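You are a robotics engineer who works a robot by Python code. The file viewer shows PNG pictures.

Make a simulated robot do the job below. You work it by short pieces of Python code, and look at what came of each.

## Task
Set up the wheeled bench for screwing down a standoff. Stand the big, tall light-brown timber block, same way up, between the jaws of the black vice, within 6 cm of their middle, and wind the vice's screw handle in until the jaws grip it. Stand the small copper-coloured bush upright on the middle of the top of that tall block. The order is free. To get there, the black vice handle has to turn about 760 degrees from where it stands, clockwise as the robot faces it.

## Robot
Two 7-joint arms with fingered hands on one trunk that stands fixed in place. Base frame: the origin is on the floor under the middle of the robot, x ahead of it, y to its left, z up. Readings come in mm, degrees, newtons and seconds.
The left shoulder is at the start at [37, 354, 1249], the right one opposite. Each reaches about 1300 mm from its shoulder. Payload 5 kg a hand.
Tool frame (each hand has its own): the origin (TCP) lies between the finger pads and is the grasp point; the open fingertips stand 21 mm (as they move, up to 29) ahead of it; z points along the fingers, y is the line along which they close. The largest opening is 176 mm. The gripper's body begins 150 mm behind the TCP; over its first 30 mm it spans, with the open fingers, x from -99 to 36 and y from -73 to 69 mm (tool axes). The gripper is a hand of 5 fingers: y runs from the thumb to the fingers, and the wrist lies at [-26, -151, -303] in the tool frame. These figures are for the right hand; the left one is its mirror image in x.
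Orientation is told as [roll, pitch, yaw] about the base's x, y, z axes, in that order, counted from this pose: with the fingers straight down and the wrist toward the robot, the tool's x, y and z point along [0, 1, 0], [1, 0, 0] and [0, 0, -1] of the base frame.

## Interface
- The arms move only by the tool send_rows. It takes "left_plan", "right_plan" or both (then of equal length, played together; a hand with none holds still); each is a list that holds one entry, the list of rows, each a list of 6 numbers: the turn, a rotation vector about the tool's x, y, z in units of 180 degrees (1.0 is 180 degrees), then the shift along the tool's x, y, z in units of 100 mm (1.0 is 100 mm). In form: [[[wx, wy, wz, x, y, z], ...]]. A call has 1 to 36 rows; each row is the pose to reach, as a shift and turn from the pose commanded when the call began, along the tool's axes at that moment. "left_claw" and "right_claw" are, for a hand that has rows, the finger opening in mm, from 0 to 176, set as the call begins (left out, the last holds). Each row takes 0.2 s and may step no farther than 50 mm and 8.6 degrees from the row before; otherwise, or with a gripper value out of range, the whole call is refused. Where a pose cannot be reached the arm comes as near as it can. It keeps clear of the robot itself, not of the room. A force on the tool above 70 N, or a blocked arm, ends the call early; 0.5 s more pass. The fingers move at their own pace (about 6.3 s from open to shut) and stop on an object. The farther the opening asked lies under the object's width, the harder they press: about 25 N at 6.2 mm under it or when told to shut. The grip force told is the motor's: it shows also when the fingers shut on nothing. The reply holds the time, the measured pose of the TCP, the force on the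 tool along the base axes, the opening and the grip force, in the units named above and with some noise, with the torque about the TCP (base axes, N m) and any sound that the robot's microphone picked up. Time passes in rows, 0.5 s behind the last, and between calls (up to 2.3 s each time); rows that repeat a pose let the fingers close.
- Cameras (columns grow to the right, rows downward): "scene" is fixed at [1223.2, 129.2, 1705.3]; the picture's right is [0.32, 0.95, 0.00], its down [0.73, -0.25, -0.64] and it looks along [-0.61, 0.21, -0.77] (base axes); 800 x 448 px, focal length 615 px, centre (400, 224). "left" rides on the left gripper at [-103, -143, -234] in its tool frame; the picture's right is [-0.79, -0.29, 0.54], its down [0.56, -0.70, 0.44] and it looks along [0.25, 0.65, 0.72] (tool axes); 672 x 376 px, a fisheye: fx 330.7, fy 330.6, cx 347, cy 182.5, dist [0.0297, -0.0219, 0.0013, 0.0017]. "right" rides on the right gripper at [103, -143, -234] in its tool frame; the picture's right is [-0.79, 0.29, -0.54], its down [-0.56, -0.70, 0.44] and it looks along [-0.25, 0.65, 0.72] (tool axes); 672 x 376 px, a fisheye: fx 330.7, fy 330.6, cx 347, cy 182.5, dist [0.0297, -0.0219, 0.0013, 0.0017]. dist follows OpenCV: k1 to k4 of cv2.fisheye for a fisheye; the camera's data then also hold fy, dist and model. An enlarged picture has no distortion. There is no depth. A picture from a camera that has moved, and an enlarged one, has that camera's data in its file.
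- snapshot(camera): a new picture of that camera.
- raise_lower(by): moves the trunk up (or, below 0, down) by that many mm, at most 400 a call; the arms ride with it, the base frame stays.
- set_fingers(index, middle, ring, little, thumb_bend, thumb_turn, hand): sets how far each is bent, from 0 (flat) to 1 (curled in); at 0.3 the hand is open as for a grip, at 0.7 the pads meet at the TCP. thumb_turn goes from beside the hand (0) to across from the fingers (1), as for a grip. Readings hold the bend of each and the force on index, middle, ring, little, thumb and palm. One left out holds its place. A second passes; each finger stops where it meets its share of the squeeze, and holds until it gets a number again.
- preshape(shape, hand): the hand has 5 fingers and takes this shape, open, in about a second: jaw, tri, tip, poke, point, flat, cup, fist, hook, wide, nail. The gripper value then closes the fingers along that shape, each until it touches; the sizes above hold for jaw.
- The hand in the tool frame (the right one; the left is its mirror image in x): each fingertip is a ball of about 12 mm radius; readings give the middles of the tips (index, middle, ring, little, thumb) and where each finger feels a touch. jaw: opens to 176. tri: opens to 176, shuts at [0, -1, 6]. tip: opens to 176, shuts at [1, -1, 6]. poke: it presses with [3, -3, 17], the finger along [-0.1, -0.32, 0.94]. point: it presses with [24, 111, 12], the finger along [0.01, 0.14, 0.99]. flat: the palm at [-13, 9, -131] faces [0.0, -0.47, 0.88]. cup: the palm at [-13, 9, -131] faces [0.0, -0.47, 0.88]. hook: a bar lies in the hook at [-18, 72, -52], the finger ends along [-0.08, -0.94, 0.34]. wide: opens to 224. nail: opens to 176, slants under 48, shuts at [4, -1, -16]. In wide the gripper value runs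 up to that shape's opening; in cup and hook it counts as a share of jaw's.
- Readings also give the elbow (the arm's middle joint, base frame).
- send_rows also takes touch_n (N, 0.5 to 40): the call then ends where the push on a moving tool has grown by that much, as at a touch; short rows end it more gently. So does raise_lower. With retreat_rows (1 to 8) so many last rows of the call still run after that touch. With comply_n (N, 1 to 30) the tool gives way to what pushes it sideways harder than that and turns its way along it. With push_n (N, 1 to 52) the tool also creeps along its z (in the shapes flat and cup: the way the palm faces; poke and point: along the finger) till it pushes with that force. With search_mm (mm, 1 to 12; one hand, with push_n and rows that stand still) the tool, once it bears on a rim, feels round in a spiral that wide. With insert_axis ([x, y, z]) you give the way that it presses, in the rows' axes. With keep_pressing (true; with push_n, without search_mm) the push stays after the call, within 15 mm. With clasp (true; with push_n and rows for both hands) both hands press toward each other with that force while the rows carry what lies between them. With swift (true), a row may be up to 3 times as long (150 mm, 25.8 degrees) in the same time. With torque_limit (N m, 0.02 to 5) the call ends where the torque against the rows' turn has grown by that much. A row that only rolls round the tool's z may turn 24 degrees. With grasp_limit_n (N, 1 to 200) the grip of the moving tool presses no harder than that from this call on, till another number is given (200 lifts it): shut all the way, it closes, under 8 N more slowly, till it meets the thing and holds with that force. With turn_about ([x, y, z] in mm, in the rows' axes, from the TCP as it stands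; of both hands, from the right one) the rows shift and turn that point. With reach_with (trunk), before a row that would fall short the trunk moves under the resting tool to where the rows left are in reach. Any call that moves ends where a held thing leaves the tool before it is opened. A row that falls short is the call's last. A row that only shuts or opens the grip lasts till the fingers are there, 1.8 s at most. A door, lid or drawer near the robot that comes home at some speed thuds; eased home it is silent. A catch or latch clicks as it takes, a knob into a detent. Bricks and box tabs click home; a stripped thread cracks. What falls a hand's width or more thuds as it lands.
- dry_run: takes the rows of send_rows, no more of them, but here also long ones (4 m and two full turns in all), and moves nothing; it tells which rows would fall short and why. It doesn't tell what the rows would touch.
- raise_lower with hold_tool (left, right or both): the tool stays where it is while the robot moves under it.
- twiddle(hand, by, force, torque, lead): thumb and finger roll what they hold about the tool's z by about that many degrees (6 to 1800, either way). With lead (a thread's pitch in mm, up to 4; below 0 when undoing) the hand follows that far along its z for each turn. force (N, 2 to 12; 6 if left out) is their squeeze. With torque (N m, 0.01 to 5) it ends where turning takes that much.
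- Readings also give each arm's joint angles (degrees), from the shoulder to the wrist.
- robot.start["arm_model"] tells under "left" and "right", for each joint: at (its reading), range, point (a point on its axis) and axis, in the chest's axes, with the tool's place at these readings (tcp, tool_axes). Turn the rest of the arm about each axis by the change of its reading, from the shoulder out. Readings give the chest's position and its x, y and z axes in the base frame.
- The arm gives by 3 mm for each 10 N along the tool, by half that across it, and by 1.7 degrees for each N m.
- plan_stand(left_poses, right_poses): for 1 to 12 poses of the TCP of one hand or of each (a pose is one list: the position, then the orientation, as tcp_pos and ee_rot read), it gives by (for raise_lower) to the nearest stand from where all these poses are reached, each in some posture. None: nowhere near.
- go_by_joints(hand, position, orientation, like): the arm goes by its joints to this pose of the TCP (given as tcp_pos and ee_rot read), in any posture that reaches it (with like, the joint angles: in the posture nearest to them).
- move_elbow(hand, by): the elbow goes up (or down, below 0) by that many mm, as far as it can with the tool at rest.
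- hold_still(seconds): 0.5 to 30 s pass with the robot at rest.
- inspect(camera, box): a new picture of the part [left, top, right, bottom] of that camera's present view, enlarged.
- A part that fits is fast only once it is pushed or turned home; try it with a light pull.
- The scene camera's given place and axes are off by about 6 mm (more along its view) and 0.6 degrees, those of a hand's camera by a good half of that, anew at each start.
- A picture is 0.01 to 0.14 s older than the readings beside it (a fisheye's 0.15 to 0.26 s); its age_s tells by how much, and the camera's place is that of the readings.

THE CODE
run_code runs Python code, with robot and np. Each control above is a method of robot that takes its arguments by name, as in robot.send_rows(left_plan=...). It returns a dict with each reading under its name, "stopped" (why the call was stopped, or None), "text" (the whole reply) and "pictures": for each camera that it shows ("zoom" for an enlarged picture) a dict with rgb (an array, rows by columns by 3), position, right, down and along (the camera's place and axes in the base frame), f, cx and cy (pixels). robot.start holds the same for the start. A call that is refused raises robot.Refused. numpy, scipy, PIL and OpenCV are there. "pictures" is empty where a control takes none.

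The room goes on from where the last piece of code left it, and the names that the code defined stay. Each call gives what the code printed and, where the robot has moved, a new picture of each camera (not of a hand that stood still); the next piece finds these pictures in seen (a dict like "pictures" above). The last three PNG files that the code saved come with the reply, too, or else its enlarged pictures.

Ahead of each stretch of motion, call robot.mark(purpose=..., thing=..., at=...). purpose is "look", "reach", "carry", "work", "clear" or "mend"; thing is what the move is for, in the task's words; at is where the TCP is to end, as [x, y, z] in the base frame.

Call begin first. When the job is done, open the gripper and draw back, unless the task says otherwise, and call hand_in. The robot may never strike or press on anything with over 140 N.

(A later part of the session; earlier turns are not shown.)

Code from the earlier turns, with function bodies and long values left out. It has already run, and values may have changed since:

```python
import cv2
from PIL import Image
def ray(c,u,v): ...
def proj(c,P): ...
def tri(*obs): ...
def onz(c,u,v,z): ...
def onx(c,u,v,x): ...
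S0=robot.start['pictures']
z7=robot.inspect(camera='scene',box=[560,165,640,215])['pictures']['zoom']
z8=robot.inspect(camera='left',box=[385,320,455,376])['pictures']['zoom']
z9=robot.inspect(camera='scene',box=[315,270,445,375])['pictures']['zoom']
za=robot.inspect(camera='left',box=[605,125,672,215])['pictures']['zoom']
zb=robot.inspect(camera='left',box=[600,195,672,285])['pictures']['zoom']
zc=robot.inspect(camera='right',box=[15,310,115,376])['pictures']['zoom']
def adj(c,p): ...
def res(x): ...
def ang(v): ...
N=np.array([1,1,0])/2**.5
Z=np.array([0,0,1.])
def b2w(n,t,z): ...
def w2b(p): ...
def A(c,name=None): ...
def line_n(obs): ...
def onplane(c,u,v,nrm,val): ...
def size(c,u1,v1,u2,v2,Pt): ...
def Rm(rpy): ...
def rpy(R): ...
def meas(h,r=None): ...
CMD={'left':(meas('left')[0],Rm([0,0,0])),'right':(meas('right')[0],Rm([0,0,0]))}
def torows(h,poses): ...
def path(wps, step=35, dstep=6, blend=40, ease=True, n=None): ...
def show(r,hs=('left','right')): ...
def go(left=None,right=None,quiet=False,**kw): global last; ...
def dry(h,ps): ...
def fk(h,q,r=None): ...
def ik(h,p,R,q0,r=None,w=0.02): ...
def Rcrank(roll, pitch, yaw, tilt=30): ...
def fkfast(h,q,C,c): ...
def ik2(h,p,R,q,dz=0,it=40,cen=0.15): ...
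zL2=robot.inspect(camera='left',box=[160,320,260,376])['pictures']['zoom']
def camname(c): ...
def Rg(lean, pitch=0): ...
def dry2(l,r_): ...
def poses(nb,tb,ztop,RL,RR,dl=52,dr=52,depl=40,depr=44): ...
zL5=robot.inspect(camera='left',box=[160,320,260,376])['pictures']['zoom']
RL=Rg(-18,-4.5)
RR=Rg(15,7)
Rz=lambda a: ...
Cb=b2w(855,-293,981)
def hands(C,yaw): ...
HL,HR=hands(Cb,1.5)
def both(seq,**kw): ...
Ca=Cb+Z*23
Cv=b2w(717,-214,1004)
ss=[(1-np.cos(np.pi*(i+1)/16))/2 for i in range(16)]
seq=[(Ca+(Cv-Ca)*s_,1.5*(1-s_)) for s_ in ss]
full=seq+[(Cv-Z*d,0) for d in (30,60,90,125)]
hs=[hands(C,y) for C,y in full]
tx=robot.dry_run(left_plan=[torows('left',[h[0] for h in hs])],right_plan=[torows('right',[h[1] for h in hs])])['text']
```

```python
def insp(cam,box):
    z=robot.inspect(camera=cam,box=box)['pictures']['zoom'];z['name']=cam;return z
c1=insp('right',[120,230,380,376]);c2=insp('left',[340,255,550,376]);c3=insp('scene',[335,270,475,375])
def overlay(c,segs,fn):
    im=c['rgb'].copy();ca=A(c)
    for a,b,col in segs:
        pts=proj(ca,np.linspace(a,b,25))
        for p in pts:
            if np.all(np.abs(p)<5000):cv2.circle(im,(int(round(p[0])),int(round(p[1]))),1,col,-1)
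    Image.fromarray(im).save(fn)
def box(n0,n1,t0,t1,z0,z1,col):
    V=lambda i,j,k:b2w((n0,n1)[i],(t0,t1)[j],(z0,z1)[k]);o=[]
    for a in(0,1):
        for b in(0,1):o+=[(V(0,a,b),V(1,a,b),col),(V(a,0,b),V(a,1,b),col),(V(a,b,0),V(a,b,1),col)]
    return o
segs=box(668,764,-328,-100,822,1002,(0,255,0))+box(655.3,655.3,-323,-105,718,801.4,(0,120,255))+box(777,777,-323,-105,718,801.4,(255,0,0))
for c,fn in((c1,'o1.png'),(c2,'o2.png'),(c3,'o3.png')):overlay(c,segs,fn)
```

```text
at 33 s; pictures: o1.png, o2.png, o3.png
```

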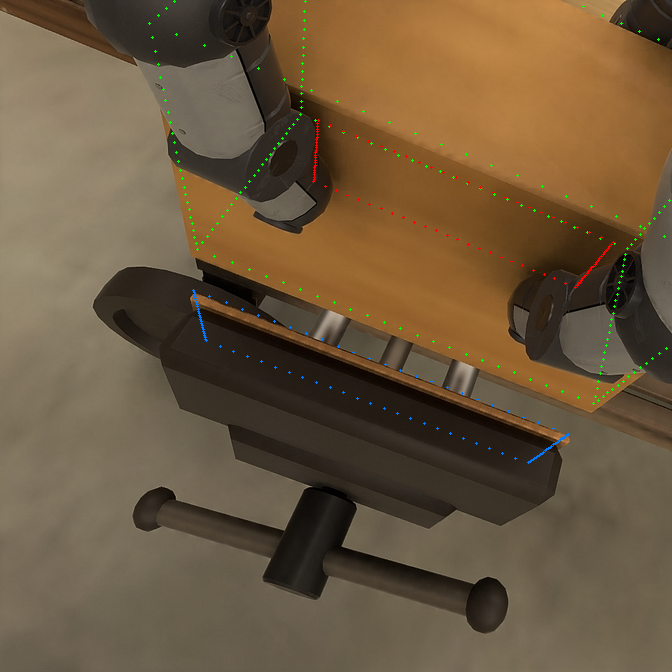

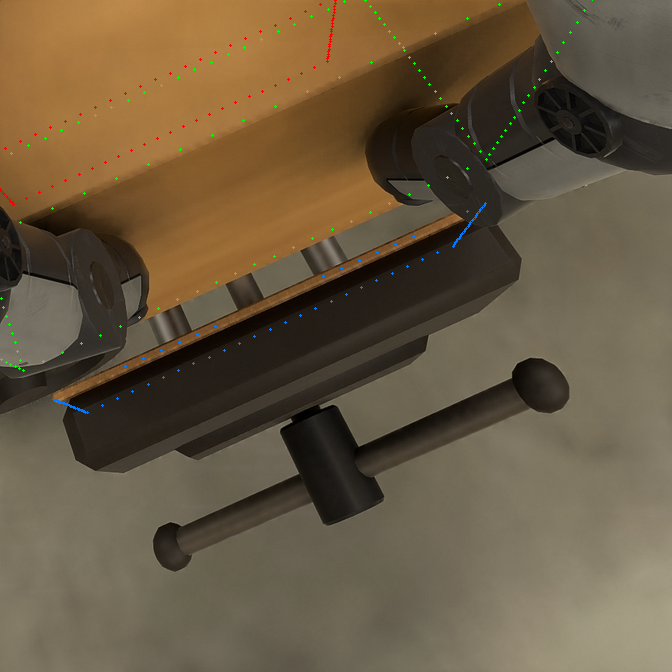

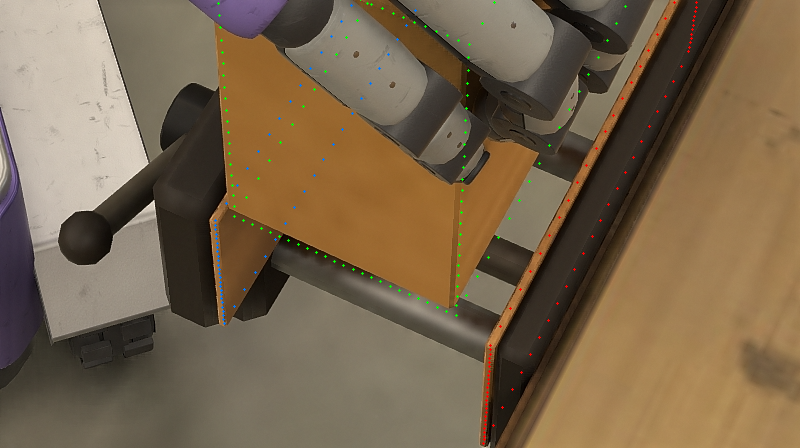

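```python
print(w2b(tri((A(c1),154,509),(A(c2),172,546),(A(zb),302,461),(A(zc),189,204))[0]),w2b(tri((A(c1),487,604),(A(c2),540,385),(A(za),438,266),(A(z9),192,238))[0]))
zs=[1004-(1004-889)*(1-np.cos(np.pi*(i+1)/13))/2 for i in range(13)]
seq=[(b2w(np.interp(-z,[-1004,-990,-960,-900],[717,720,720,726]),-214,z),0) for z in zs]
r=both(seq)
if not r['stopped'] and r['left_contact_force'][2]+r['right_contact_force'][2]<-22:
    r=both([(b2w(726,-214,z),0) for z in np.arange(887,872,-2.)],touch_n=8)
```

```text
[ 584.77730804 -110.73292193  608.5       ] [ 584.98944008 -318.69302628  726.9       ]
t 36.1 stopped None
left bench [ 726.3 -160.2  846.8] {'tcp_pos': [626.8, 400.3, 846.8], 'ee_rot': [-18.1, 3.9, 43.5], 'contact_force': [-0.9, -1.5, -15.2], 'torque': [0.18, -0.15, -0.14], 'gripper_width': 89.7, 'grasp_force': 25.0, 'shape': 'jaw', 'bend': [0.49, 0.49, 0.5, 0.52, 0.5, 1.0], 'finger forces': [12.1, 7.3, 3.5, 0.1, 24.6, 0.1], 'fingertips': [[-10.1, 58.2, 6.8], [19.0, 57.3, 7.0], [49.8, 58.2, 0.8], [74.7, 56.2, -20.7], [0.1, -61.6, 4.7]], 'touch': [[-10.3, 48.1, 8.3], [19.9, 48.0, 7.1], [48.5, 47.3, 1.3], None, [0.2, -49.8, 5.0]], 'joint angles': [56.0, 68.1, -64.6, 138.3, 35.9, -89.7, 115.8], 'elbow': [216.3, 805.1, 1128.5]}
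right bench [ 722.6 -269.1  842.4] {'tcp_pos': [701.2, 320.7, 842.4], 'ee_rot': [15.1, -6.4, 43.2], 'contact_force': [1.6, 1.4, -13.5], 'torque': [-0.11, 0.13, -0.05], 'gripper_width': 90.1, 'grasp_force': 25.1, 'shape': 'jaw', 'bend': [0.49, 0.48, 0.49, 0.52, 0.5, 1.0], 'finger forces': [13.4, 7.3, 3.2, 0.0, 21.6, 0.0], 'fingertips': [[9.7, 59.0, 7.9], [-19.2, 59.5, 6.1], [-47.7, 59.7, -0.2], [-74.5, 57.3, -20.7], [0.5, -60.0, 5.8]], 'touch': [[10.3, 50.5, 5.9], [-18.6, 50.4, 5.8], [-48.1, 50.2, -0.9], None, [0.0, -48.9, 6.9]], 'joint angles': [87.0, 1.1, -96.9, 83.4, -121.7, 41.6, -123.2], 'elbow': [534.1, -326.8, 1184.0]}
{"left joints allow a turn about the tool's z of": [70.0, -60.0], "right joints allow a turn about the tool's z of": [50.0, -20.0], 'trunk travel left (down, up)': [-409.0, 392.0], 'chest position': [36.0, 2.2, 1249.7], 'chest axes': [[0.9967, 0.0, -0.0816], [0.0, 1.0, -0.0007], [0.0816, 0.0007, 0.9967]]}
t 38.1 stopped stopped in row 8 (right hand): the force on the tool changed by as much as was asked; the commanded pose now lies on the row's line, as far along as the tool got
left bench [ 725.4 -159.5  837.7] {'tcp_pos': [625.7, 400.2, 837.7], 'ee_rot': [-18.0, 3.8, 43.5], 'contact_force': [-0.4, -0.5, -12.8], 'torque': [0.25, -0.19, -0.1], 'gripper_width': 89.7, 'grasp_force': 25.2, 'shape': 'jaw', 'bend': [0.49, 0.49, 0.5, 0.52, 0.5, 1.0], 'finger forces': [13.1, 7.5, 3.5, 0.1, 24.6, 0.0], 'fingertips': [[-10.8, 57.3, 7.2], [18.8, 58.5, 5.3], [49.8, 58.2, 0.8], [74.7, 56.2, -20.7], [0.1, -61.6, 4.7]], 'touch': [[-10.9, 47.6, 8.1], [19.4, 47.9, 7.1], [48.6, 47.9, 1.2], None, [0.2, -49.6, 5.0]], 'joint angles': [55.0, 68.0, -64.8, 138.1, 34.7, -89.2, 116.1], 'elbow': [214.9, 807.0, 1123.9]}
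right bench [ 724.4 -267.9  833.9] {'tcp_pos': [701.6, 322.8, 833.9], 'ee_rot': [14.9, -6.3, 43.3], 'contact_force': [-1.1, 0.1, -11.2], 'torque': [-0.16, 0.04, 0.0], 'gripper_width': 90.1, 'grasp_force': 25.1, 'shape': 'jaw', 'bend': [0.49, 0.49, 0.49, 0.52, 0.5, 1.0], 'finger forces': [13.5, 6.9, 2.4, 0.0, 23.1, 0.0], 'fingertips': [[9.7, 59.0, 7.9], [-18.4, 59.4, 7.3], [-49.1, 60.6, -0.4], [-74.5, 57.3, -20.7], [0.5, -60.0, 5.8]], 'touch': [[10.1, 49.8, 5.8], [-19.3, 48.4, 5.9], [-49.1, 50.7, -1.4], None, [0.5, -49.8, 6.6]], 'joint angles': [86.5, 1.0, -97.3, 83.1, -122.4, 41.2, -123.1], 'elbow': [532.9, -328.2, 1181.7]}
{"left joints allow a turn about the tool's z of": [70.0, -60.0], "right joints allow a turn about the tool's z of": [60.0, -10.0], 'trunk travel left (down, up)': [-408.0, 393.0], 'chest position': [35.8, 2.0, 1249.5], 'chest axes': [[0.9967, 0.0, -0.0815], [0.0, 1.0, -0.0006], [0.0815, 0.0006, 0.9967]], 'stopped in row 8 (right hand)': "the force on the tool changed by as much as was asked; the commanded pose now lies on the row's line, as far along as the tool got"}
at 38 s; pictures: scene, right, left
```

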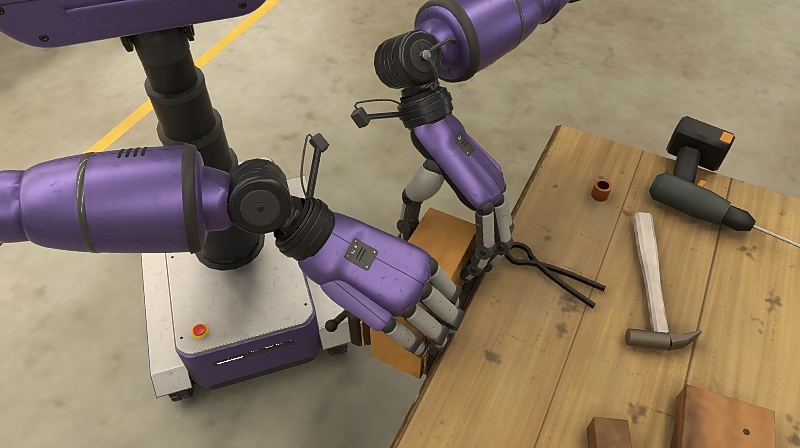

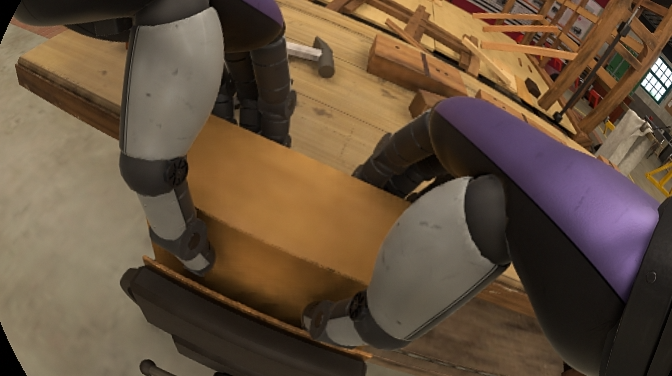

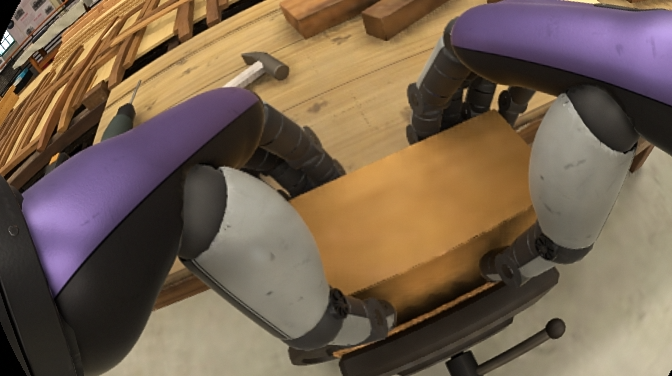

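```python
OFF=np.array([15,0,-13.])
tipF=np.array([24,171,-46.])
def tipat(a,n,rad=88):return b2w(n,-214.7-rad*np.cos(np.radians(a)),668+rad*np.sin(np.radians(a)))
upR=(CMD['right'][0]-RR[:,2]*95,RR)
for roll in (20,45,70,90):
  for pitch,yaw in ((0,0),(0,12),(12,0),(12,12)):
    R=Rcrank(roll,pitch,yaw,62);q=np.array([50,20,-90,100,-130,35,-110.]);qs=[];es=[];el=[]
    for a in np.arange(90,-271,-60):
        q,e,pts=ik2('right',tipat(a,610)-R@tipF-OFF,R,q);qs.append(q);es.append(e);el.append(pts[[3,5]])
    qs=np.array(qs)
    ps=[upR,(tipat(60,480)-R@tipF+Z*60,R)]+[(tipat(a,610)-R@tipF,R) for a in np.arange(60,-400,-45)]
    tx=robot.dry_run(right_plan=[torows('right',ps)])['text'].split('\n')[0]
    print(roll,pitch,yaw,round(max(es),1),qs.min(0).round(),qs.max(0).round(),np.mean(el,0).round().tolist(),'\n    ',tx[:230])
sc=A(S0['scene'])
for nm,(u,v,z) in dict(drillrear=(651,187,830),drillrear2=(660,174,840),batt=(670,150,830),hamend=(634,214,820),hamend2=(650,213,820)).items():print(nm,w2b(onplane(sc,u,v,Z,z)).round())
print('bush',tri((A(z7),429.5,181),(A(z8),298,379),(A(zL2),155.5,437),(A(zL5),200,284)))
```

```text
20 0 0 69.5 [  -8.    1.  -55.   90. -164.   15. -172.] [  10.   19.  -46.  112. -164.   37. -156.] [[40.0, -409.0, 758.0], [334.0, -59.0, 748.0]] 
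     right hand would fall short: row 8, 9, 10 (row 8: joint 5, 7 at its end (1 is at the shoulder); short by 36.0 mm and 2.0 degrees; another posture of the arm reaches the last pose; with reach_with the robot looks for a place from w
20 0 12 4.7 [  18.   16.  -79.   86. -164.    7. -156.] [  35.   30.  -67.  109. -150.   27. -144.] [[230.0, -514.0, 821.0], [409.0, -100.0, 747.0]] 
     every row is in reach
20 12 0 134.9 [   2.    6.  -76.   99. -164.   37. -156.] [  32.   25.  -54.  119. -164.   56. -122.] [[189.0, -467.0, 797.0], [348.0, -46.0, 836.0]] 
     right hand would fall short: row 7, 8, 9, 10, 11 (row 7: joint 5, 7 at its end (1 is at the shoulder); short by 46.0 mm and 1.0 degrees; another posture of the arm reaches the last pose; with reach_with the robot looks for a place
20 12 12 10.7 [  27.   18.  -85.   96. -164.   24. -141.] [  48.   31.  -77.  115. -150.   44. -129.] [[314.0, -526.0, 875.0], [420.0, -83.0, 830.0]] 
     every row is in reach
45 0 0 0.0 [   3.   10.  -68.   84. -163.    2. -151.] [  20.   23.  -58.  108. -143.   25. -139.] [[115.0, -460.0, 770.0], [345.0, -70.0, 711.0]] 
     every row is in reach
45 0 12 0.0 [  25.   18. -102.   80. -146.  -13. -145.] [  48.   30.  -75.  104. -130.   14. -136.] [[289.0, -518.0, 856.0], [422.0, -108.0, 711.0]] 
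     every row is in reach
45 12 0 28.4 [   4.    9.  -66.   95. -164.   24. -139.] [  23.   25.  -59.  116. -152.   43. -119.] [[150.0, -469.0, 781.0], [354.0, -61.0, 795.0]] 
     every row is in reach
45 12 12 0.0 [  28.   19.  -94.   91. -151.    9. -136.] [  48.   31.  -76.  112. -129.   33. -125.] [[303.0, -530.0, 869.0], [429.0, -98.0, 795.0]] 
     every row is in reach
70 0 0 0.0 [   8.   13.  -92.   77. -140.  -20. -143.] [  35.   26.  -63.  104. -122.   10. -130.] [[182.0, -474.0, 792.0], [344.0, -69.0, 672.0]] 
     every row is in reach
70 0 12 0.0 [  36.   15. -114.   73. -129.  -31. -131.] [  56.   26.  -91.   99. -121.   -6. -108.] [[351.0, -500.0, 893.0], [422.0, -108.0, 672.0]] 
     every row is in reach
70 12 0 0.0 [   4.   10.  -70.   91. -155.   10. -131.] [  22.   24.  -58.  113. -131.   33. -117.] [[129.0, -466.0, 775.0], [348.0, -66.0, 757.0]] 
     every row is in reach
70 12 12 0.0 [  27.   19. -112.   87. -134.  -13. -128.] [  58.   30.  -75.  109. -114.   22. -111.] [[320.0, -523.0, 884.0], [424.0, -104.0, 757.0]] 
     every row is in reach
90 0 0 0.0 [  20.   12. -102.   72. -122.  -35. -133.] [  39.   25.  -76.  100. -117.   -7. -108.] [[242.0, -470.0, 813.0], [335.0, -60.0, 643.0]] 
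     every row is in reach
90 0 12 0.0 [  43.   12. -116.   68. -130.  -42. -111.] [  56.   24. -103.   96. -120.  -22.  -89.] [[367.0, -478.0, 898.0], [411.0, -101.0, 643.0]] 
     every row is in reach
90 12 0 0.0 [   2.    9.  -85.   87. -141.   -9. -128.] [  31.   25.  -56.  110. -113.   24. -114.] [[136.0, -464.0, 780.0], [334.0, -61.0, 728.0]] 
     every row is in reach
90 12 12 0.0 [  27.   18. -115.   83. -123.  -24. -119.] [  60.   28.  -78.  107. -112.   11.  -91.] [[333.0, -515.0, 890.0], [410.0, -102.0, 728.0]] 
     every row is in reach
drillrear [1023.  188.  830.]
drillrear2 [1031.  221.  840.]
batt [1035.  312.  830.]
hamend [1011.  112.  820.]
hamend2 [1037.  129.  820.]
bush (array([560.1, 766.9, 832.5]), [0.6, 0.3, 0.8, 0.4])
at 38 s; pictures: scene
```

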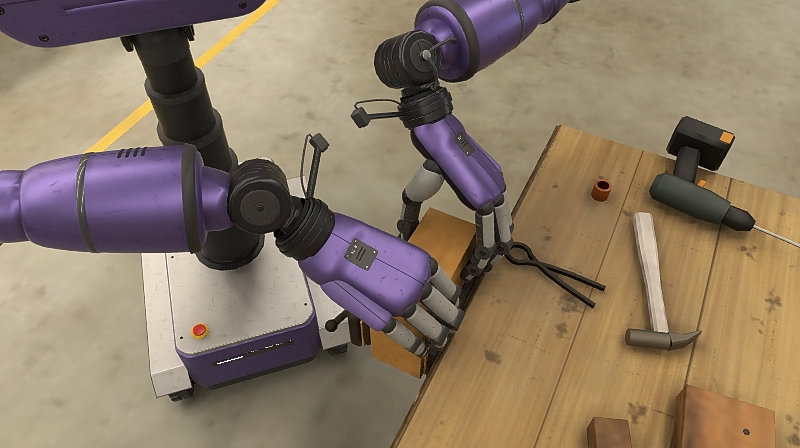

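```python
RC=Rcrank(40,11,10,62);print(rpy(RC))
Rbush=Rm([0,0,-45]);BUSH=np.array([560.1,766.9,801.])
L0,R0_=hands(b2w(726,-214,878.5),0)
preC=(tipat(62,505)-RC@tipF,RC)
prr=[R0_]*4+path([R0_,(R0_[0]+b2w(-5,-25,125),RR),(b2w(400,-290,935),RC),preC],step=40,blend=50)
pll=[L0]*4+path([L0,(L0[0]+b2w(0,30,130),RL),(BUSH+Z*150,Rbush)],n=len(prr)-4,blend=45)
print(len(prr),w2b(preC[0]))
tx=robot.dry_run(left_plan=[torows('left',pll)],right_plan=[torows('right',prr)])['text'];print(tx)
for a,b in zip(pll,prr):print(w2b(a[0]).round(),w2b(b[0]).round(),w2b(b[0]+b[1]@[-48,80,0]).round())
```

```text
[ 39.94156156 -10.63514304  37.11877266]
25 [ 349.31536422 -223.22483025  664.33479219]
every row is in reach
left fingertips at the last pose, as now bent (base frame): [[594.0, 719.0, 942.0], [615.0, 740.0, 942.0], [637.0, 761.0, 947.0], [653.0, 781.0, 969.0], [518.0, 811.0, 943.0]]
right fingertips at the last pose, as now bent (base frame): [[444.0, 135.0, 672.0], [460.0, 119.0, 654.0], [480.0, 99.0, 640.0], [497.0, 71.0, 640.0], [357.0, 58.0, 644.0]]
[ 726. -160.  836.] [ 726. -268.  832.] [ 805. -317.  828.]
[ 726. -160.  836.] [ 726. -268.  832.] [ 805. -317.  828.]
[ 726. -160.  836.] [ 726. -268.  832.] [ 805. -317.  828.]
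[ 726. -160.  836.] [ 726. -268.  832.] [ 805. -317.  828.]
[ 726. -157.  848.] [ 725. -271.  845.] [ 805. -320.  842.]
[ 726. -151.  874.] [ 724. -276.  873.] [ 804. -325.  870.]
[ 726. -144.  908.] [ 723. -284.  910.] [ 802. -333.  907.]
[ 727. -135.  939.] [ 712. -289.  939.] [ 792. -338.  935.]
[ 733. -123.  959.] [ 689. -292.  952.] [ 768. -341.  948.]
[ 744. -107.  965.] [ 653. -292.  952.] [ 732. -342.  946.]
[758. -89. 964.] [ 614. -292.  949.] [ 693. -341.  942.]
[772. -71. 963.] [ 576. -292.  947.] [ 655. -341.  938.]
[786. -53. 962.] [ 537. -291.  944.] [ 616. -340.  934.]
[799. -34. 961.] [ 499. -291.  942.] [ 578. -340.  930.]
[813. -16. 960.] [ 461. -291.  939.] [ 539. -339.  926.]
[827.   2. 959.] [ 426. -289.  933.] [ 504. -338.  918.]
[841.  20. 958.] [ 402. -285.  914.] [ 481. -333.  899.]
[855.  38. 957.] [ 390. -277.  883.] [ 469. -325.  867.]
[869.  56. 956.] [ 383. -268.  846.] [ 462. -316.  831.]
[883.  75. 955.] [ 376. -259.  809.] [ 455. -307.  794.]
[897.  93. 954.] [ 370. -250.  773.] [ 448. -298.  757.]
[911. 111. 953.] [ 363. -241.  736.] [ 441. -289.  720.]
[925. 129. 952.] [ 356. -232.  699.] [ 434. -280.  684.]
[934. 141. 951.] [ 351. -226.  675.] [ 430. -274.  660.]
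[938. 146. 951.] [ 349. -223.  664.] [ 428. -271.  649.]
at 38 s; pictures: scene
```

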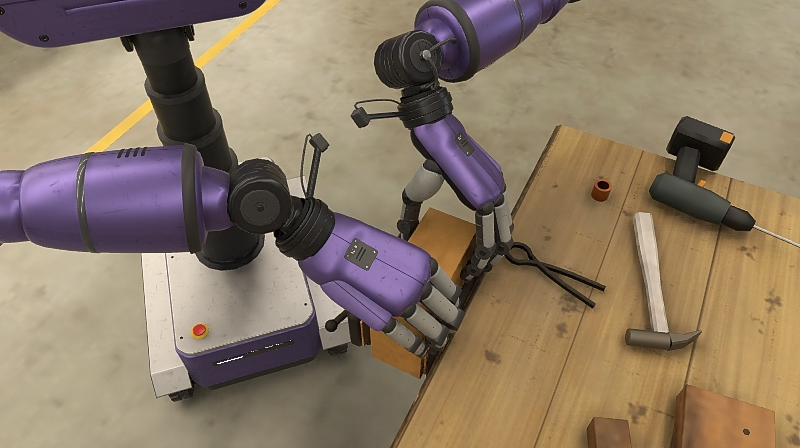

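```python
robot.mark(purpose='clear',thing='tall light-brown timber block',at=preC[0].round().tolist())
r=go(left=pll,right=prr,left_claw=120,right_claw=120)
```

```text
t 44.2 stopped None
left bench [940.2 145.9 947.4] {'tcp_pos': [561.7, 768.0, 947.4], 'ee_rot': [-0.5, 0.1, -44.9], 'contact_force': [-0.1, -0.3, -0.3], 'torque': [-0.03, 0.02, -0.03], 'gripper_width': 120.9, 'grasp_force': 0.0, 'shape': 'jaw', 'bend': [0.43, 0.43, 0.43, 0.43, 0.43, 0.99], 'finger forces': [0.1, 0.0, 0.1, 0.0, 0.0, 0.1], 'fingertips': [[-10.0, 71.8, 6.8], [18.5, 72.0, 5.4], [48.0, 72.4, -0.1], [74.9, 76.5, -22.6], [0.2, -73.9, 5.2]], 'joint angles': [64.3, 99.9, -64.4, 98.2, 124.1, -61.2, -54.5], 'elbow': [-6.2, 854.4, 1288.8]}
right bench [ 350.2 -223.2  658.5] {'tcp_pos': [405.4, 89.8, 658.5], 'ee_rot': [40.1, -10.8, 36.8], 'contact_force': [0.0, -0.5, 0.0], 'torque': [-0.03, 0.02, 0.02], 'gripper_width': 122.3, 'grasp_force': 0.1, 'shape': 'jaw', 'bend': [0.43, 0.43, 0.43, 0.43, 0.42, 0.99], 'finger forces': [0.0, 0.1, 0.0, 0.0, 0.0, 0.0], 'fingertips': [[9.9, 72.6, 6.8], [-19.6, 73.0, 7.2], [-47.7, 72.8, 1.0], [-75.1, 76.6, -22.4], [0.4, -74.1, 5.0]], 'joint angles': [40.2, 39.3, -86.1, 119.6, -160.2, 24.6, -112.5], 'elbow': [282.4, -643.3, 922.7]}
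{"left joints allow a turn about the tool's z of": [140.0, -130.0], "right joints allow a turn about the tool's z of": [360.0, -120.0], 'trunk travel left (down, up)': [-408.0, 393.0], 'chest position': [34.1, 1.9, 1250.4], 'chest axes': [[0.9968, 0.0, -0.0804], [0.0, 1.0, -0.0003], [0.0804, 0.0003, 0.9968]]}
at 44 s; pictures: scene, right, left
```

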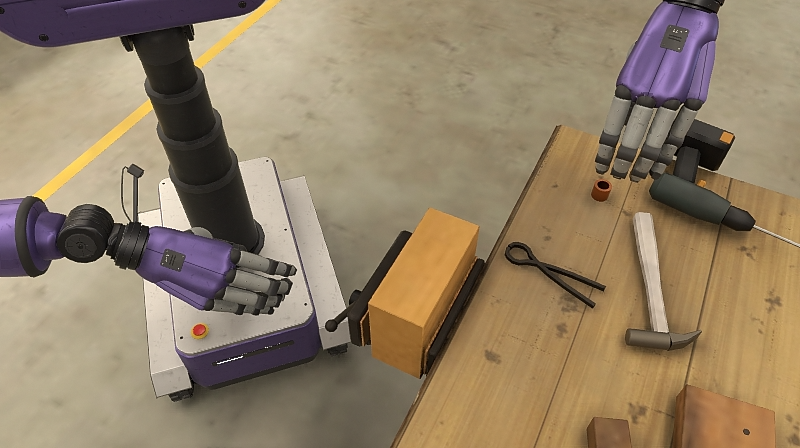

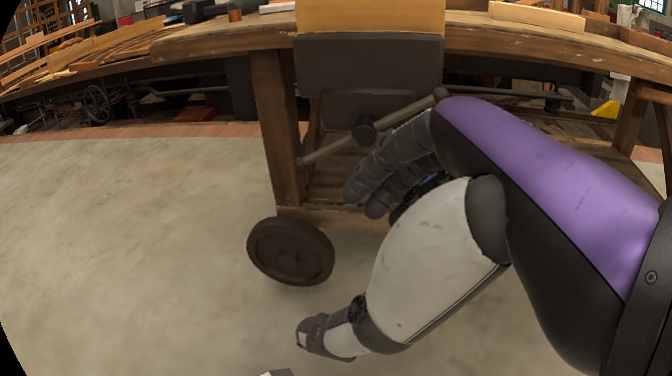

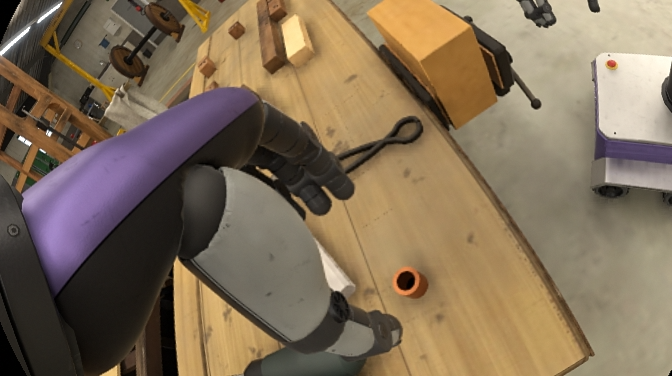

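```python
robot.mark(purpose='reach',thing='black vice handle',at=(tipat(55,598)-RC@tipF).round().tolist())
r=robot.set_fingers(hand='right',index=0,middle=0.85,ring=0.85,little=0.85);last=r;show(r,['right'])
d1=insp('scene',[220,220,400,350]);d2=insp('right',[280,60,470,200])
```

```text
t 45.5 stopped None
right bench [ 351.3 -224.3  659.8] {'tcp_pos': [407.0, 89.8, 659.8], 'ee_rot': [40.1, -10.8, 36.7], 'contact_force': [0.2, -0.6, -0.1], 'mean force': [-0.13, -0.04, 0.07], 'torque': [0.04, 0.02, -0.01], 'gripper_width': 170.8, 'grasp_force': 0.1, 'shape': 'fingers', 'bend': [0.28, 0.63, 0.63, 0.57, 0.43, 0.99], 'finger forces': [0.0, 0.0, 0.1, 0.0, 0.0, 0.0], 'fingertips': [[14.4, 110.8, 0.2], [-18.5, 34.1, -0.1], [-50.8, 31.7, -3.5], [-80.1, 38.7, -14.6], [0.4, -74.1, 5.0]], 'joint angles': [40.1, 39.3, -86.0, 119.7, -160.3, 24.8, -112.4], 'elbow': [279.5, -641.6, 921.9]}
{'trunk travel left (down, up)': [-408.0, 393.0], 'chest position': [33.9, 1.7, 1250.4], 'chest axes': [[0.9968, 0.0, -0.0802], [0.0, 1.0, -0.0001], [0.0802, 0.0001, 0.9968]]}
at 45 s; pictures: scene, right, 190_zoom.png, 191_zoom.png
```

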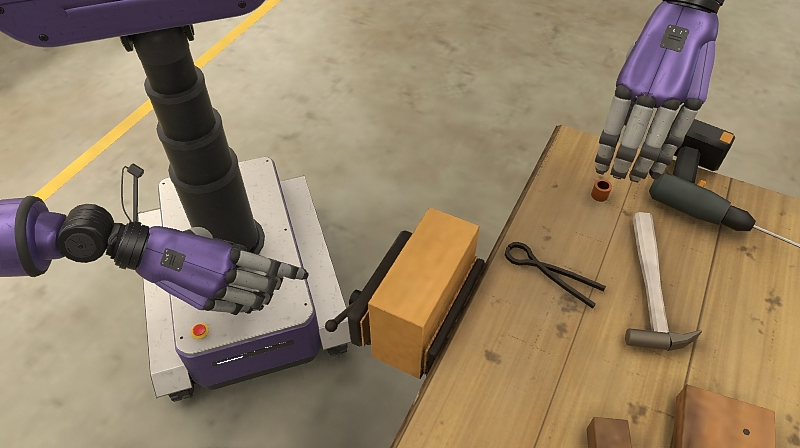

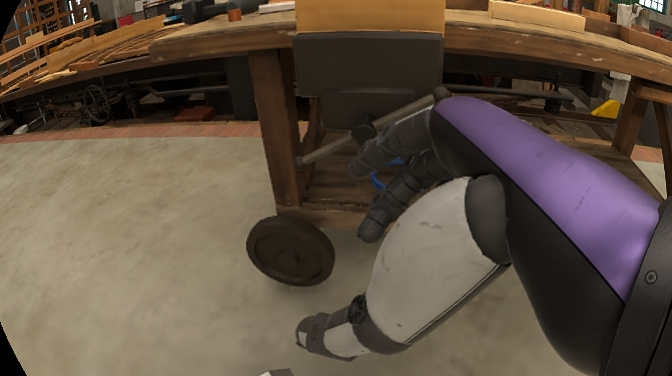

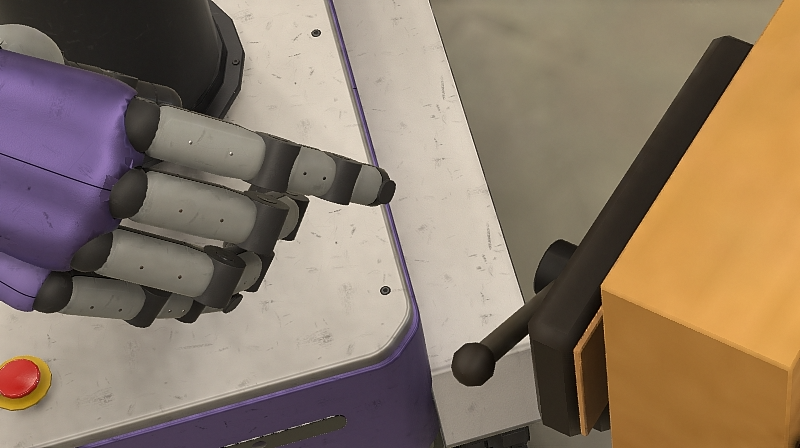

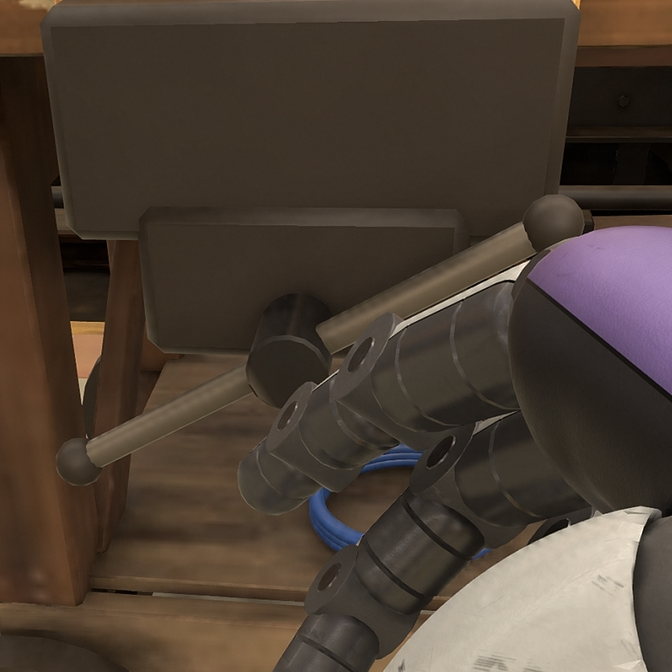

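```python
print(w2b(onplane(A(d2),80,462,N,585)),w2b(onplane(A(d2),553,222,N,585)))
r=go(right=path([CMD['right'],(tipat(56,552)-RC@tipF,RC)],n=7))
d1=insp('scene',[220,220,400,350]);d2=insp('right',[280,40,470,200])
```

```text
[ 585.         -110.52345081  604.03206577] [ 585.         -318.51934758  725.75049518]
t 48.1 stopped None
right bench [ 396.8 -231.   655. ] {'tcp_pos': [443.9, 117.2, 655.0], 'ee_rot': [40.1, -10.9, 36.7], 'contact_force': [0.4, 0.5, -0.3], 'torque': [-0.02, -0.02, -0.01], 'gripper_width': 233.2, 'grasp_force': 0.1, 'shape': 'fingers', 'bend': [0.0, 0.85, 0.85, 0.75, 0.53, 0.98], 'finger forces': [0.0, 0.0, 0.0, 0.1, 0.0, 0.0], 'fingertips': [[20.5, 168.3, -43.4], [-15.8, -22.9, -49.6], [-41.8, -27.8, -55.3], [-65.1, -6.5, -29.7], [0.4, -74.1, 5.0]], 'joint angles': [37.6, 34.8, -79.7, 114.5, -149.4, 26.2, -124.6], 'elbow': [284.1, -608.9, 898.9]}
{"right joints allow a turn about the tool's z of": [360.0, -120.0], 'trunk travel left (down, up)': [-408.0, 393.0], 'chest position': [34.2, -0.9, 1250.5], 'chest axes': [[0.9968, 0.0, -0.0799], [0.0, 1.0, -0.0001], [0.0799, 0.0001, 0.9968]]}
at 48 s; pictures: scene, right, 194_zoom.png, 195_zoom.png
```

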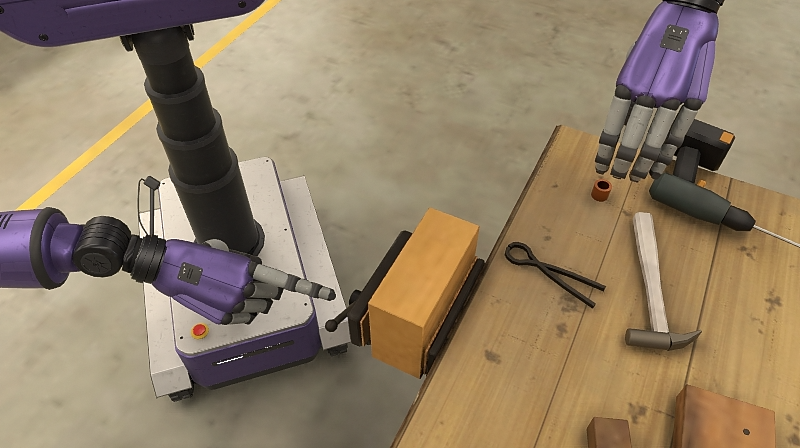

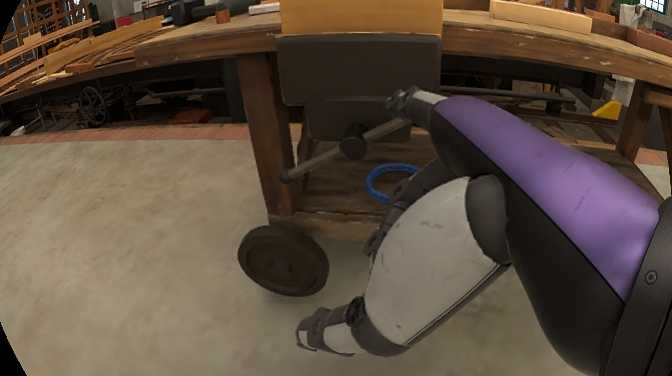

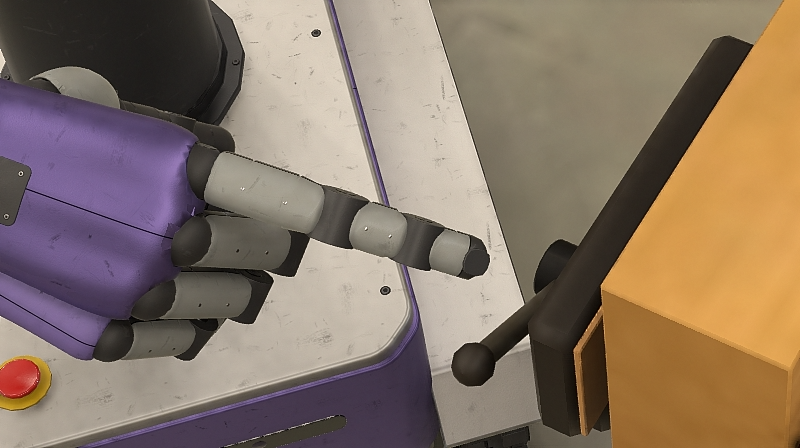

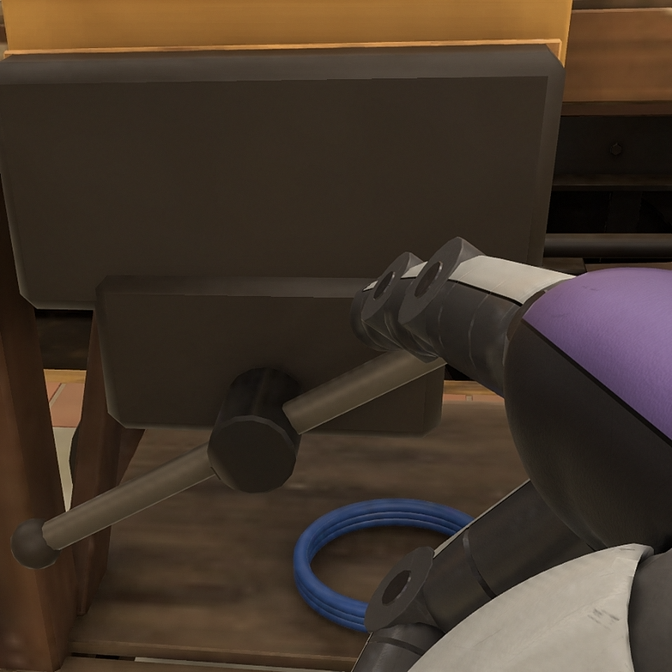

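```python
def tb_(*o):
    p,e=tri(*[(A(c),u,v) for c,u,v in o]);return w2b(p).round(1),e
print('low plate L',tb_((c1,235,459),(c2,193,458),(d2,121,429)))
print('low plate R',tb_((c1,432,528),(c2,423,359),(d2,428,437)))
print('upper L',tb_((c1,180,408),(c2,120,472),(d2,37,310)))
print('upper R',tb_((c1,501,526),(c2,500,313),(z9,277,312)))
print('hub end',tb_((c1,292,589),(c2,353,513),(d2,252,454)))
print('ball L',tb_((c1,154,509),(c2,172,546),(d2,36,544)))
print('tip seen',tb_((d1,470,259),(d2,378,316)))
tipF=np.array([20.5,168.3,-43.4])
def tipnow():
    p,R=meas('right');b=w2b(p+R@np.array(last['right_fingertips'][0]));return b.round(1),round(np.degrees(np.arctan2(b[2]-667,-(b[1]+214.7))),1),round(np.hypot(b[2]-667,b[1]+214.7),1)
print(tipnow(),w2b(CMD['right'][0]+RC@tipF))
```

```text
low plate L (array([ 617.5, -145.9,  649.6]), [2.9, 2.6, 0.5])
low plate R (array([ 616.5, -285.6,  652.7]), [0.9, 4.1, 3.3])
upper L (array([ 623.7, -110.7,  703.1]), [2.0, 2.2, 1.3])
upper R (array([ 623. , -323.1,  701.8]), [3.1, 6.1, 4.7])
hub end (array([ 567. , -214.3,  667.8]), [2.5, 1.8, 0.8])
ball L (array([ 584.1, -110.4,  607. ]), [2.2, 2.0, 1.1])
tip seen (array([ 551.2, -262.8,  731.8]), [1.5, 1.5])
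(array([ 549.8, -265.7,  732.4]), np.float64(52.0), np.float64(83.0)) [ 550.00757198 -264.65707327  736.28941094]
at 48 s; pictures: none, as the robot has not moved
```

```python
LEAD=9.8
def crank(a,rad=93,dn=0):
    n=599+dn+LEAD*max(0,41-a)/360
    return tipat(a,n,rad)-RC@tipF,RC
robot.mark(purpose='work',thing='black vice handle',at=crank(-720)[0].round().tolist())
ps=[crank(56,90,-38),crank(55,92,-20),crank(53,93,-6),crank(48),crank(43),crank(37),crank(29)]+[crank(a) for a in (19,7,-5,-17,-29,-40,-47)]
r=go(right=ps);print(tipnow())
```

```text
t 52.2 stopped None
right bench [ 449.6 -244.4  519.6] {'tcp_pos': [490.8, 145.1, 519.6], 'ee_rot': [40.0, -10.9, 36.8], 'contact_force': [0.1, -0.6, 0.3], 'torque': [-0.03, -0.04, -0.01], 'gripper_width': 233.1, 'grasp_force': 0.0, 'shape': 'fingers', 'bend': [0.0, 0.85, 0.85, 0.83, 0.53, 0.98], 'finger forces': [0.0, 0.1, 0.1, 0.0, 0.1, 0.1], 'fingertips': [[20.5, 168.3, -43.4], [-15.8, -22.9, -49.6], [-41.7, -29.7, -56.5], [-62.2, -22.2, -58.6], [0.4, -74.1, 5.0]], 'joint angles': [39.3, 26.5, -86.7, 92.3, -142.3, 11.4, -133.1], 'elbow': [306.8, -544.0, 873.8]}
{"right joints allow a turn about the tool's z of": [280.0, -110.0], 'trunk travel left (down, up)': [-408.0, 393.0], 'chest position': [34.3, -0.9, 1250.5], 'chest axes': [[0.9968, 0.0, -0.08], [0.0, 1.0, -0.0002], [0.08, 0.0002, 0.9968]]}
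(array([ 602.8, -278.8,  597. ]), np.float64(-47.5), np.float64(94.9))
at 52 s; pictures: scene, right
```

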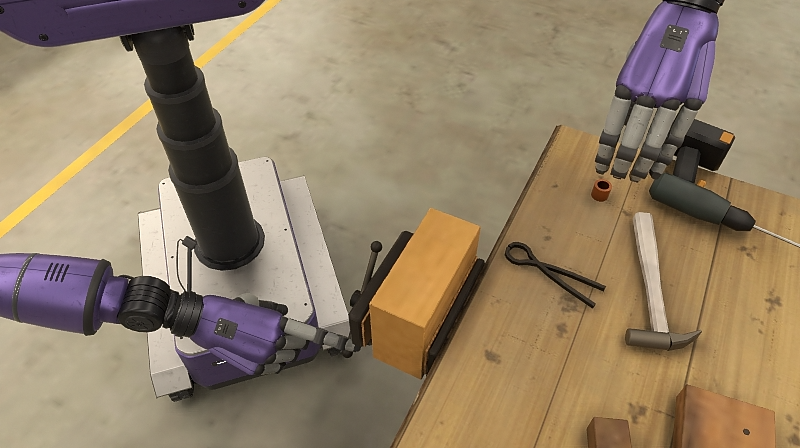

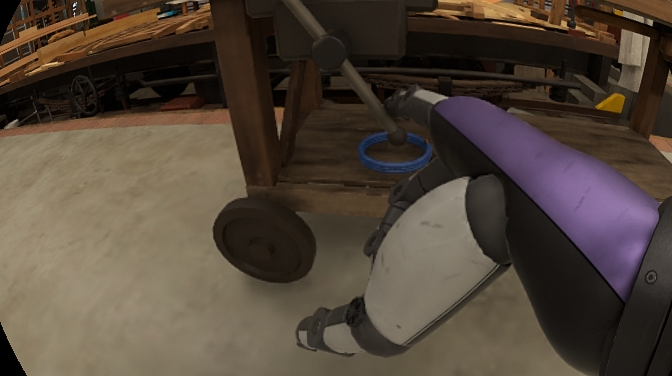

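```python
def angs(a0,a1,step):
    m=int(np.ceil(abs(a1-a0)/step))+2;v=np.ones(m);v[0]=.35;v[1]=.75;v[-1]=.3;v[-2]=.65
    return a0+(a1-a0)*np.cumsum(v)/v.sum()
ps=[crank(a) for a in angs(-47,-407,14)]
tx=robot.dry_run(right_plan=[torows('right',ps)])['text'];print(tx)
if tx.startswith('every row'):
    r=go(right=ps);print(tipnow())
    e1=insp('scene',[315,230,475,380]);e2=insp('right',[260,0,450,160])
```

```text
every row is in reach
right fingertips at the last pose, as now bent (base frame): [[630.0, 236.0, 597.0], [502.0, 100.0, 542.0], [514.0, 78.0, 530.0], [531.0, 71.0, 520.0], [438.0, 111.0, 502.0]]
t 58.3 stopped None
right bench [ 459.2 -244.5  520. ] {'tcp_pos': [497.6, 151.8, 520.0], 'ee_rot': [40.2, -11.2, 36.9], 'contact_force': [0.8, 0.4, -0.7], 'torque': [0.04, -0.02, -0.03], 'gripper_width': 237.3, 'grasp_force': 0.0, 'shape': 'fingers', 'bend': [0.0, 0.85, 0.85, 0.85, 0.53, 0.98], 'finger forces': [0.0, 0.1, 0.0, 0.0, 0.0, 0.0], 'fingertips': [[18.0, 171.9, -46.9], [-15.8, -22.9, -49.6], [-42.7, -27.9, -54.6], [-60.4, -24.0, -66.9], [0.4, -74.1, 5.0]], 'joint angles': [36.1, 25.4, -81.5, 91.2, -131.0, 13.7, -147.7], 'elbow': [288.8, -535.7, 858.6]}
{"right joints allow a turn about the tool's z of": [40.0, 0.0], 'trunk travel left (down, up)': [-408.0, 393.0], 'chest position': [34.4, -1.0, 1250.0], 'chest axes': [[0.9968, 0.0, -0.0802], [0.0, 1.0, -0.0001], [0.0802, 0.0001, 0.9968]]}
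(array([ 614.7, -283.3,  599.9]), np.float64(-44.3), np.float64(96.0))
at 58 s; pictures: scene, right, 201_zoom.png, 202_zoom.png
```

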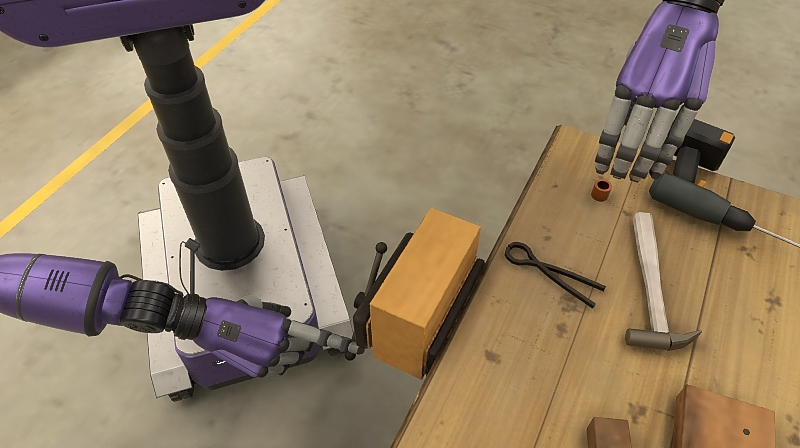

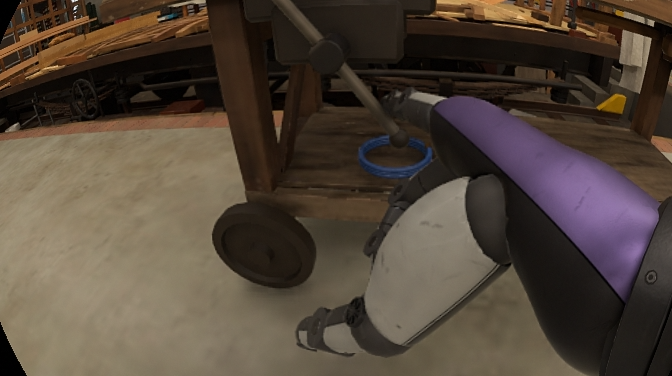

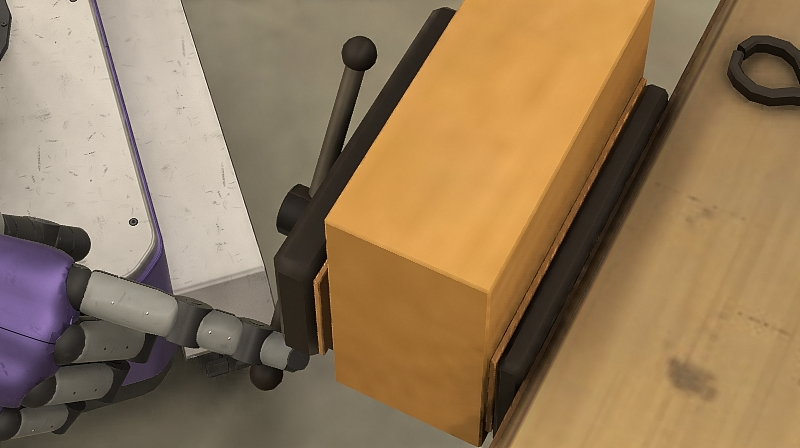

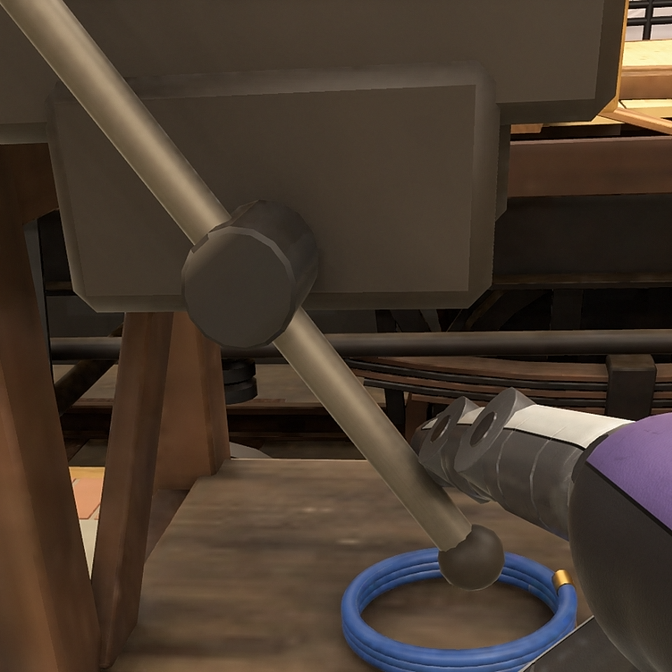

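```python
print('pad',w2b(onplane(A(e1),316,281,Z,801.4)),'was',w2b(onplane(A(z9),322,220,Z,801.4)),'ball',tb_((e1,267,375),(e2,470,557)))
ps=[crank(a) for a in angs(-407,-680,14)]
tx=robot.dry_run(right_plan=[torows('right',ps)])['text'];print(tx[:60])
if tx.startswith('every row'):
    r=go(right=ps);print(tipnow())
    if not r['stopped'] and np.linalg.norm(r['right_contact_force'])<5:
        r=go(right=[crank(a) for a in np.arange(-683,-760,-3.)],touch_n=10);print(tipnow())
    e1=insp('scene',[315,230,475,380]);e2=insp('right',[260,0,470,200])
```

```text
pad [ 665.71445906 -323.01895229  801.4       ] was [ 655.52181641 -322.7124039   801.4       ] ball (array([ 595.9, -285. ,  566.6]), [0.6, 0.6])
every row is in reach
right fingertips at the last pose, as 
t 63.3 stopped None
right bench [ 466.7 -251.3  650.1] {'tcp_pos': [507.7, 152.3, 650.1], 'ee_rot': [40.0, -11.4, 37.4], 'contact_force': [0.9, -0.3, 1.8], 'torque': [0.02, -0.17, 0.07], 'gripper_width': 230.8, 'grasp_force': 0.8, 'shape': 'fingers', 'bend': [0.01, 0.85, 0.85, 0.85, 0.53, 0.98], 'finger forces': [1.9, 0.0, 0.0, 0.0, 0.0, 0.0], 'fingertips': [[13.4, 167.2, -40.3], [-15.8, -22.9, -49.6], [-42.7, -27.9, -54.6], [-60.4, -24.0, -66.9], [0.4, -74.1, 5.0]], 'touch': [[5.0, 155.2, -46.6], None, None, None, None], 'joint angles': [31.7, 26.4, -66.7, 105.6, -132.6, 31.7, -148.0], 'elbow': [267.0, -544.9, 846.8]}
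{"right joints allow a turn about the tool's z of": [360.0, -10.0], 'trunk travel left (down, up)': [-408.0, 393.0], 'chest position': [34.2, -0.9, 1250.2], 'chest axes': [[0.9968, 0.0, -0.08], [0.0, 1.0, -0.0002], [0.08, 0.0002, 0.9968]]}
(array([ 619.3, -287.5,  721.9]), np.float64(37.0), np.float64(91.1))
t 69.1 stopped None
right bench [ 468.5 -255.5  532.6] {'tcp_pos': [511.9, 150.6, 532.6], 'ee_rot': [40.2, -11.6, 36.7], 'contact_force': [0.0, -1.2, 0.9], 'torque': [0.16, -0.16, -0.11], 'gripper_width': 242.1, 'grasp_force': 1.1, 'shape': 'fingers', 'bend': [0.0, 0.85, 0.85, 0.85, 0.53, 0.98], 'finger forces': [1.7, 0.0, 0.0, 0.0, 0.1, 0.0], 'fingertips': [[14.4, 175.7, -52.4], [-15.8, -22.9, -49.6], [-42.7, -27.9, -54.6], [-60.4, -24.0, -66.9], [0.4, -74.1, 5.0]], 'touch': [[15.1, 156.8, -52.1], None, None, None, None], 'joint angles': [36.8, 25.4, -80.8, 91.3, -128.9, 14.1, -149.3], 'elbow': [297.3, -535.4, 861.3]}
{"right joints allow a turn about the tool's z of": [190.0, 0.0], 'trunk travel left (down, up)': [-408.0, 393.0], 'chest position': [34.2, -1.0, 1250.4], 'chest axes': [[0.9968, 0.0, -0.0799], [0.0, 1.0, -0.0001], [0.0799, 0.0001, 0.9968]]}
(array([ 625.7, -301.5,  616.2]), np.float64(-30.3), np.float64(100.5))
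at 69 s; pictures: scene, right, 207_zoom.png, 208_zoom.png
```

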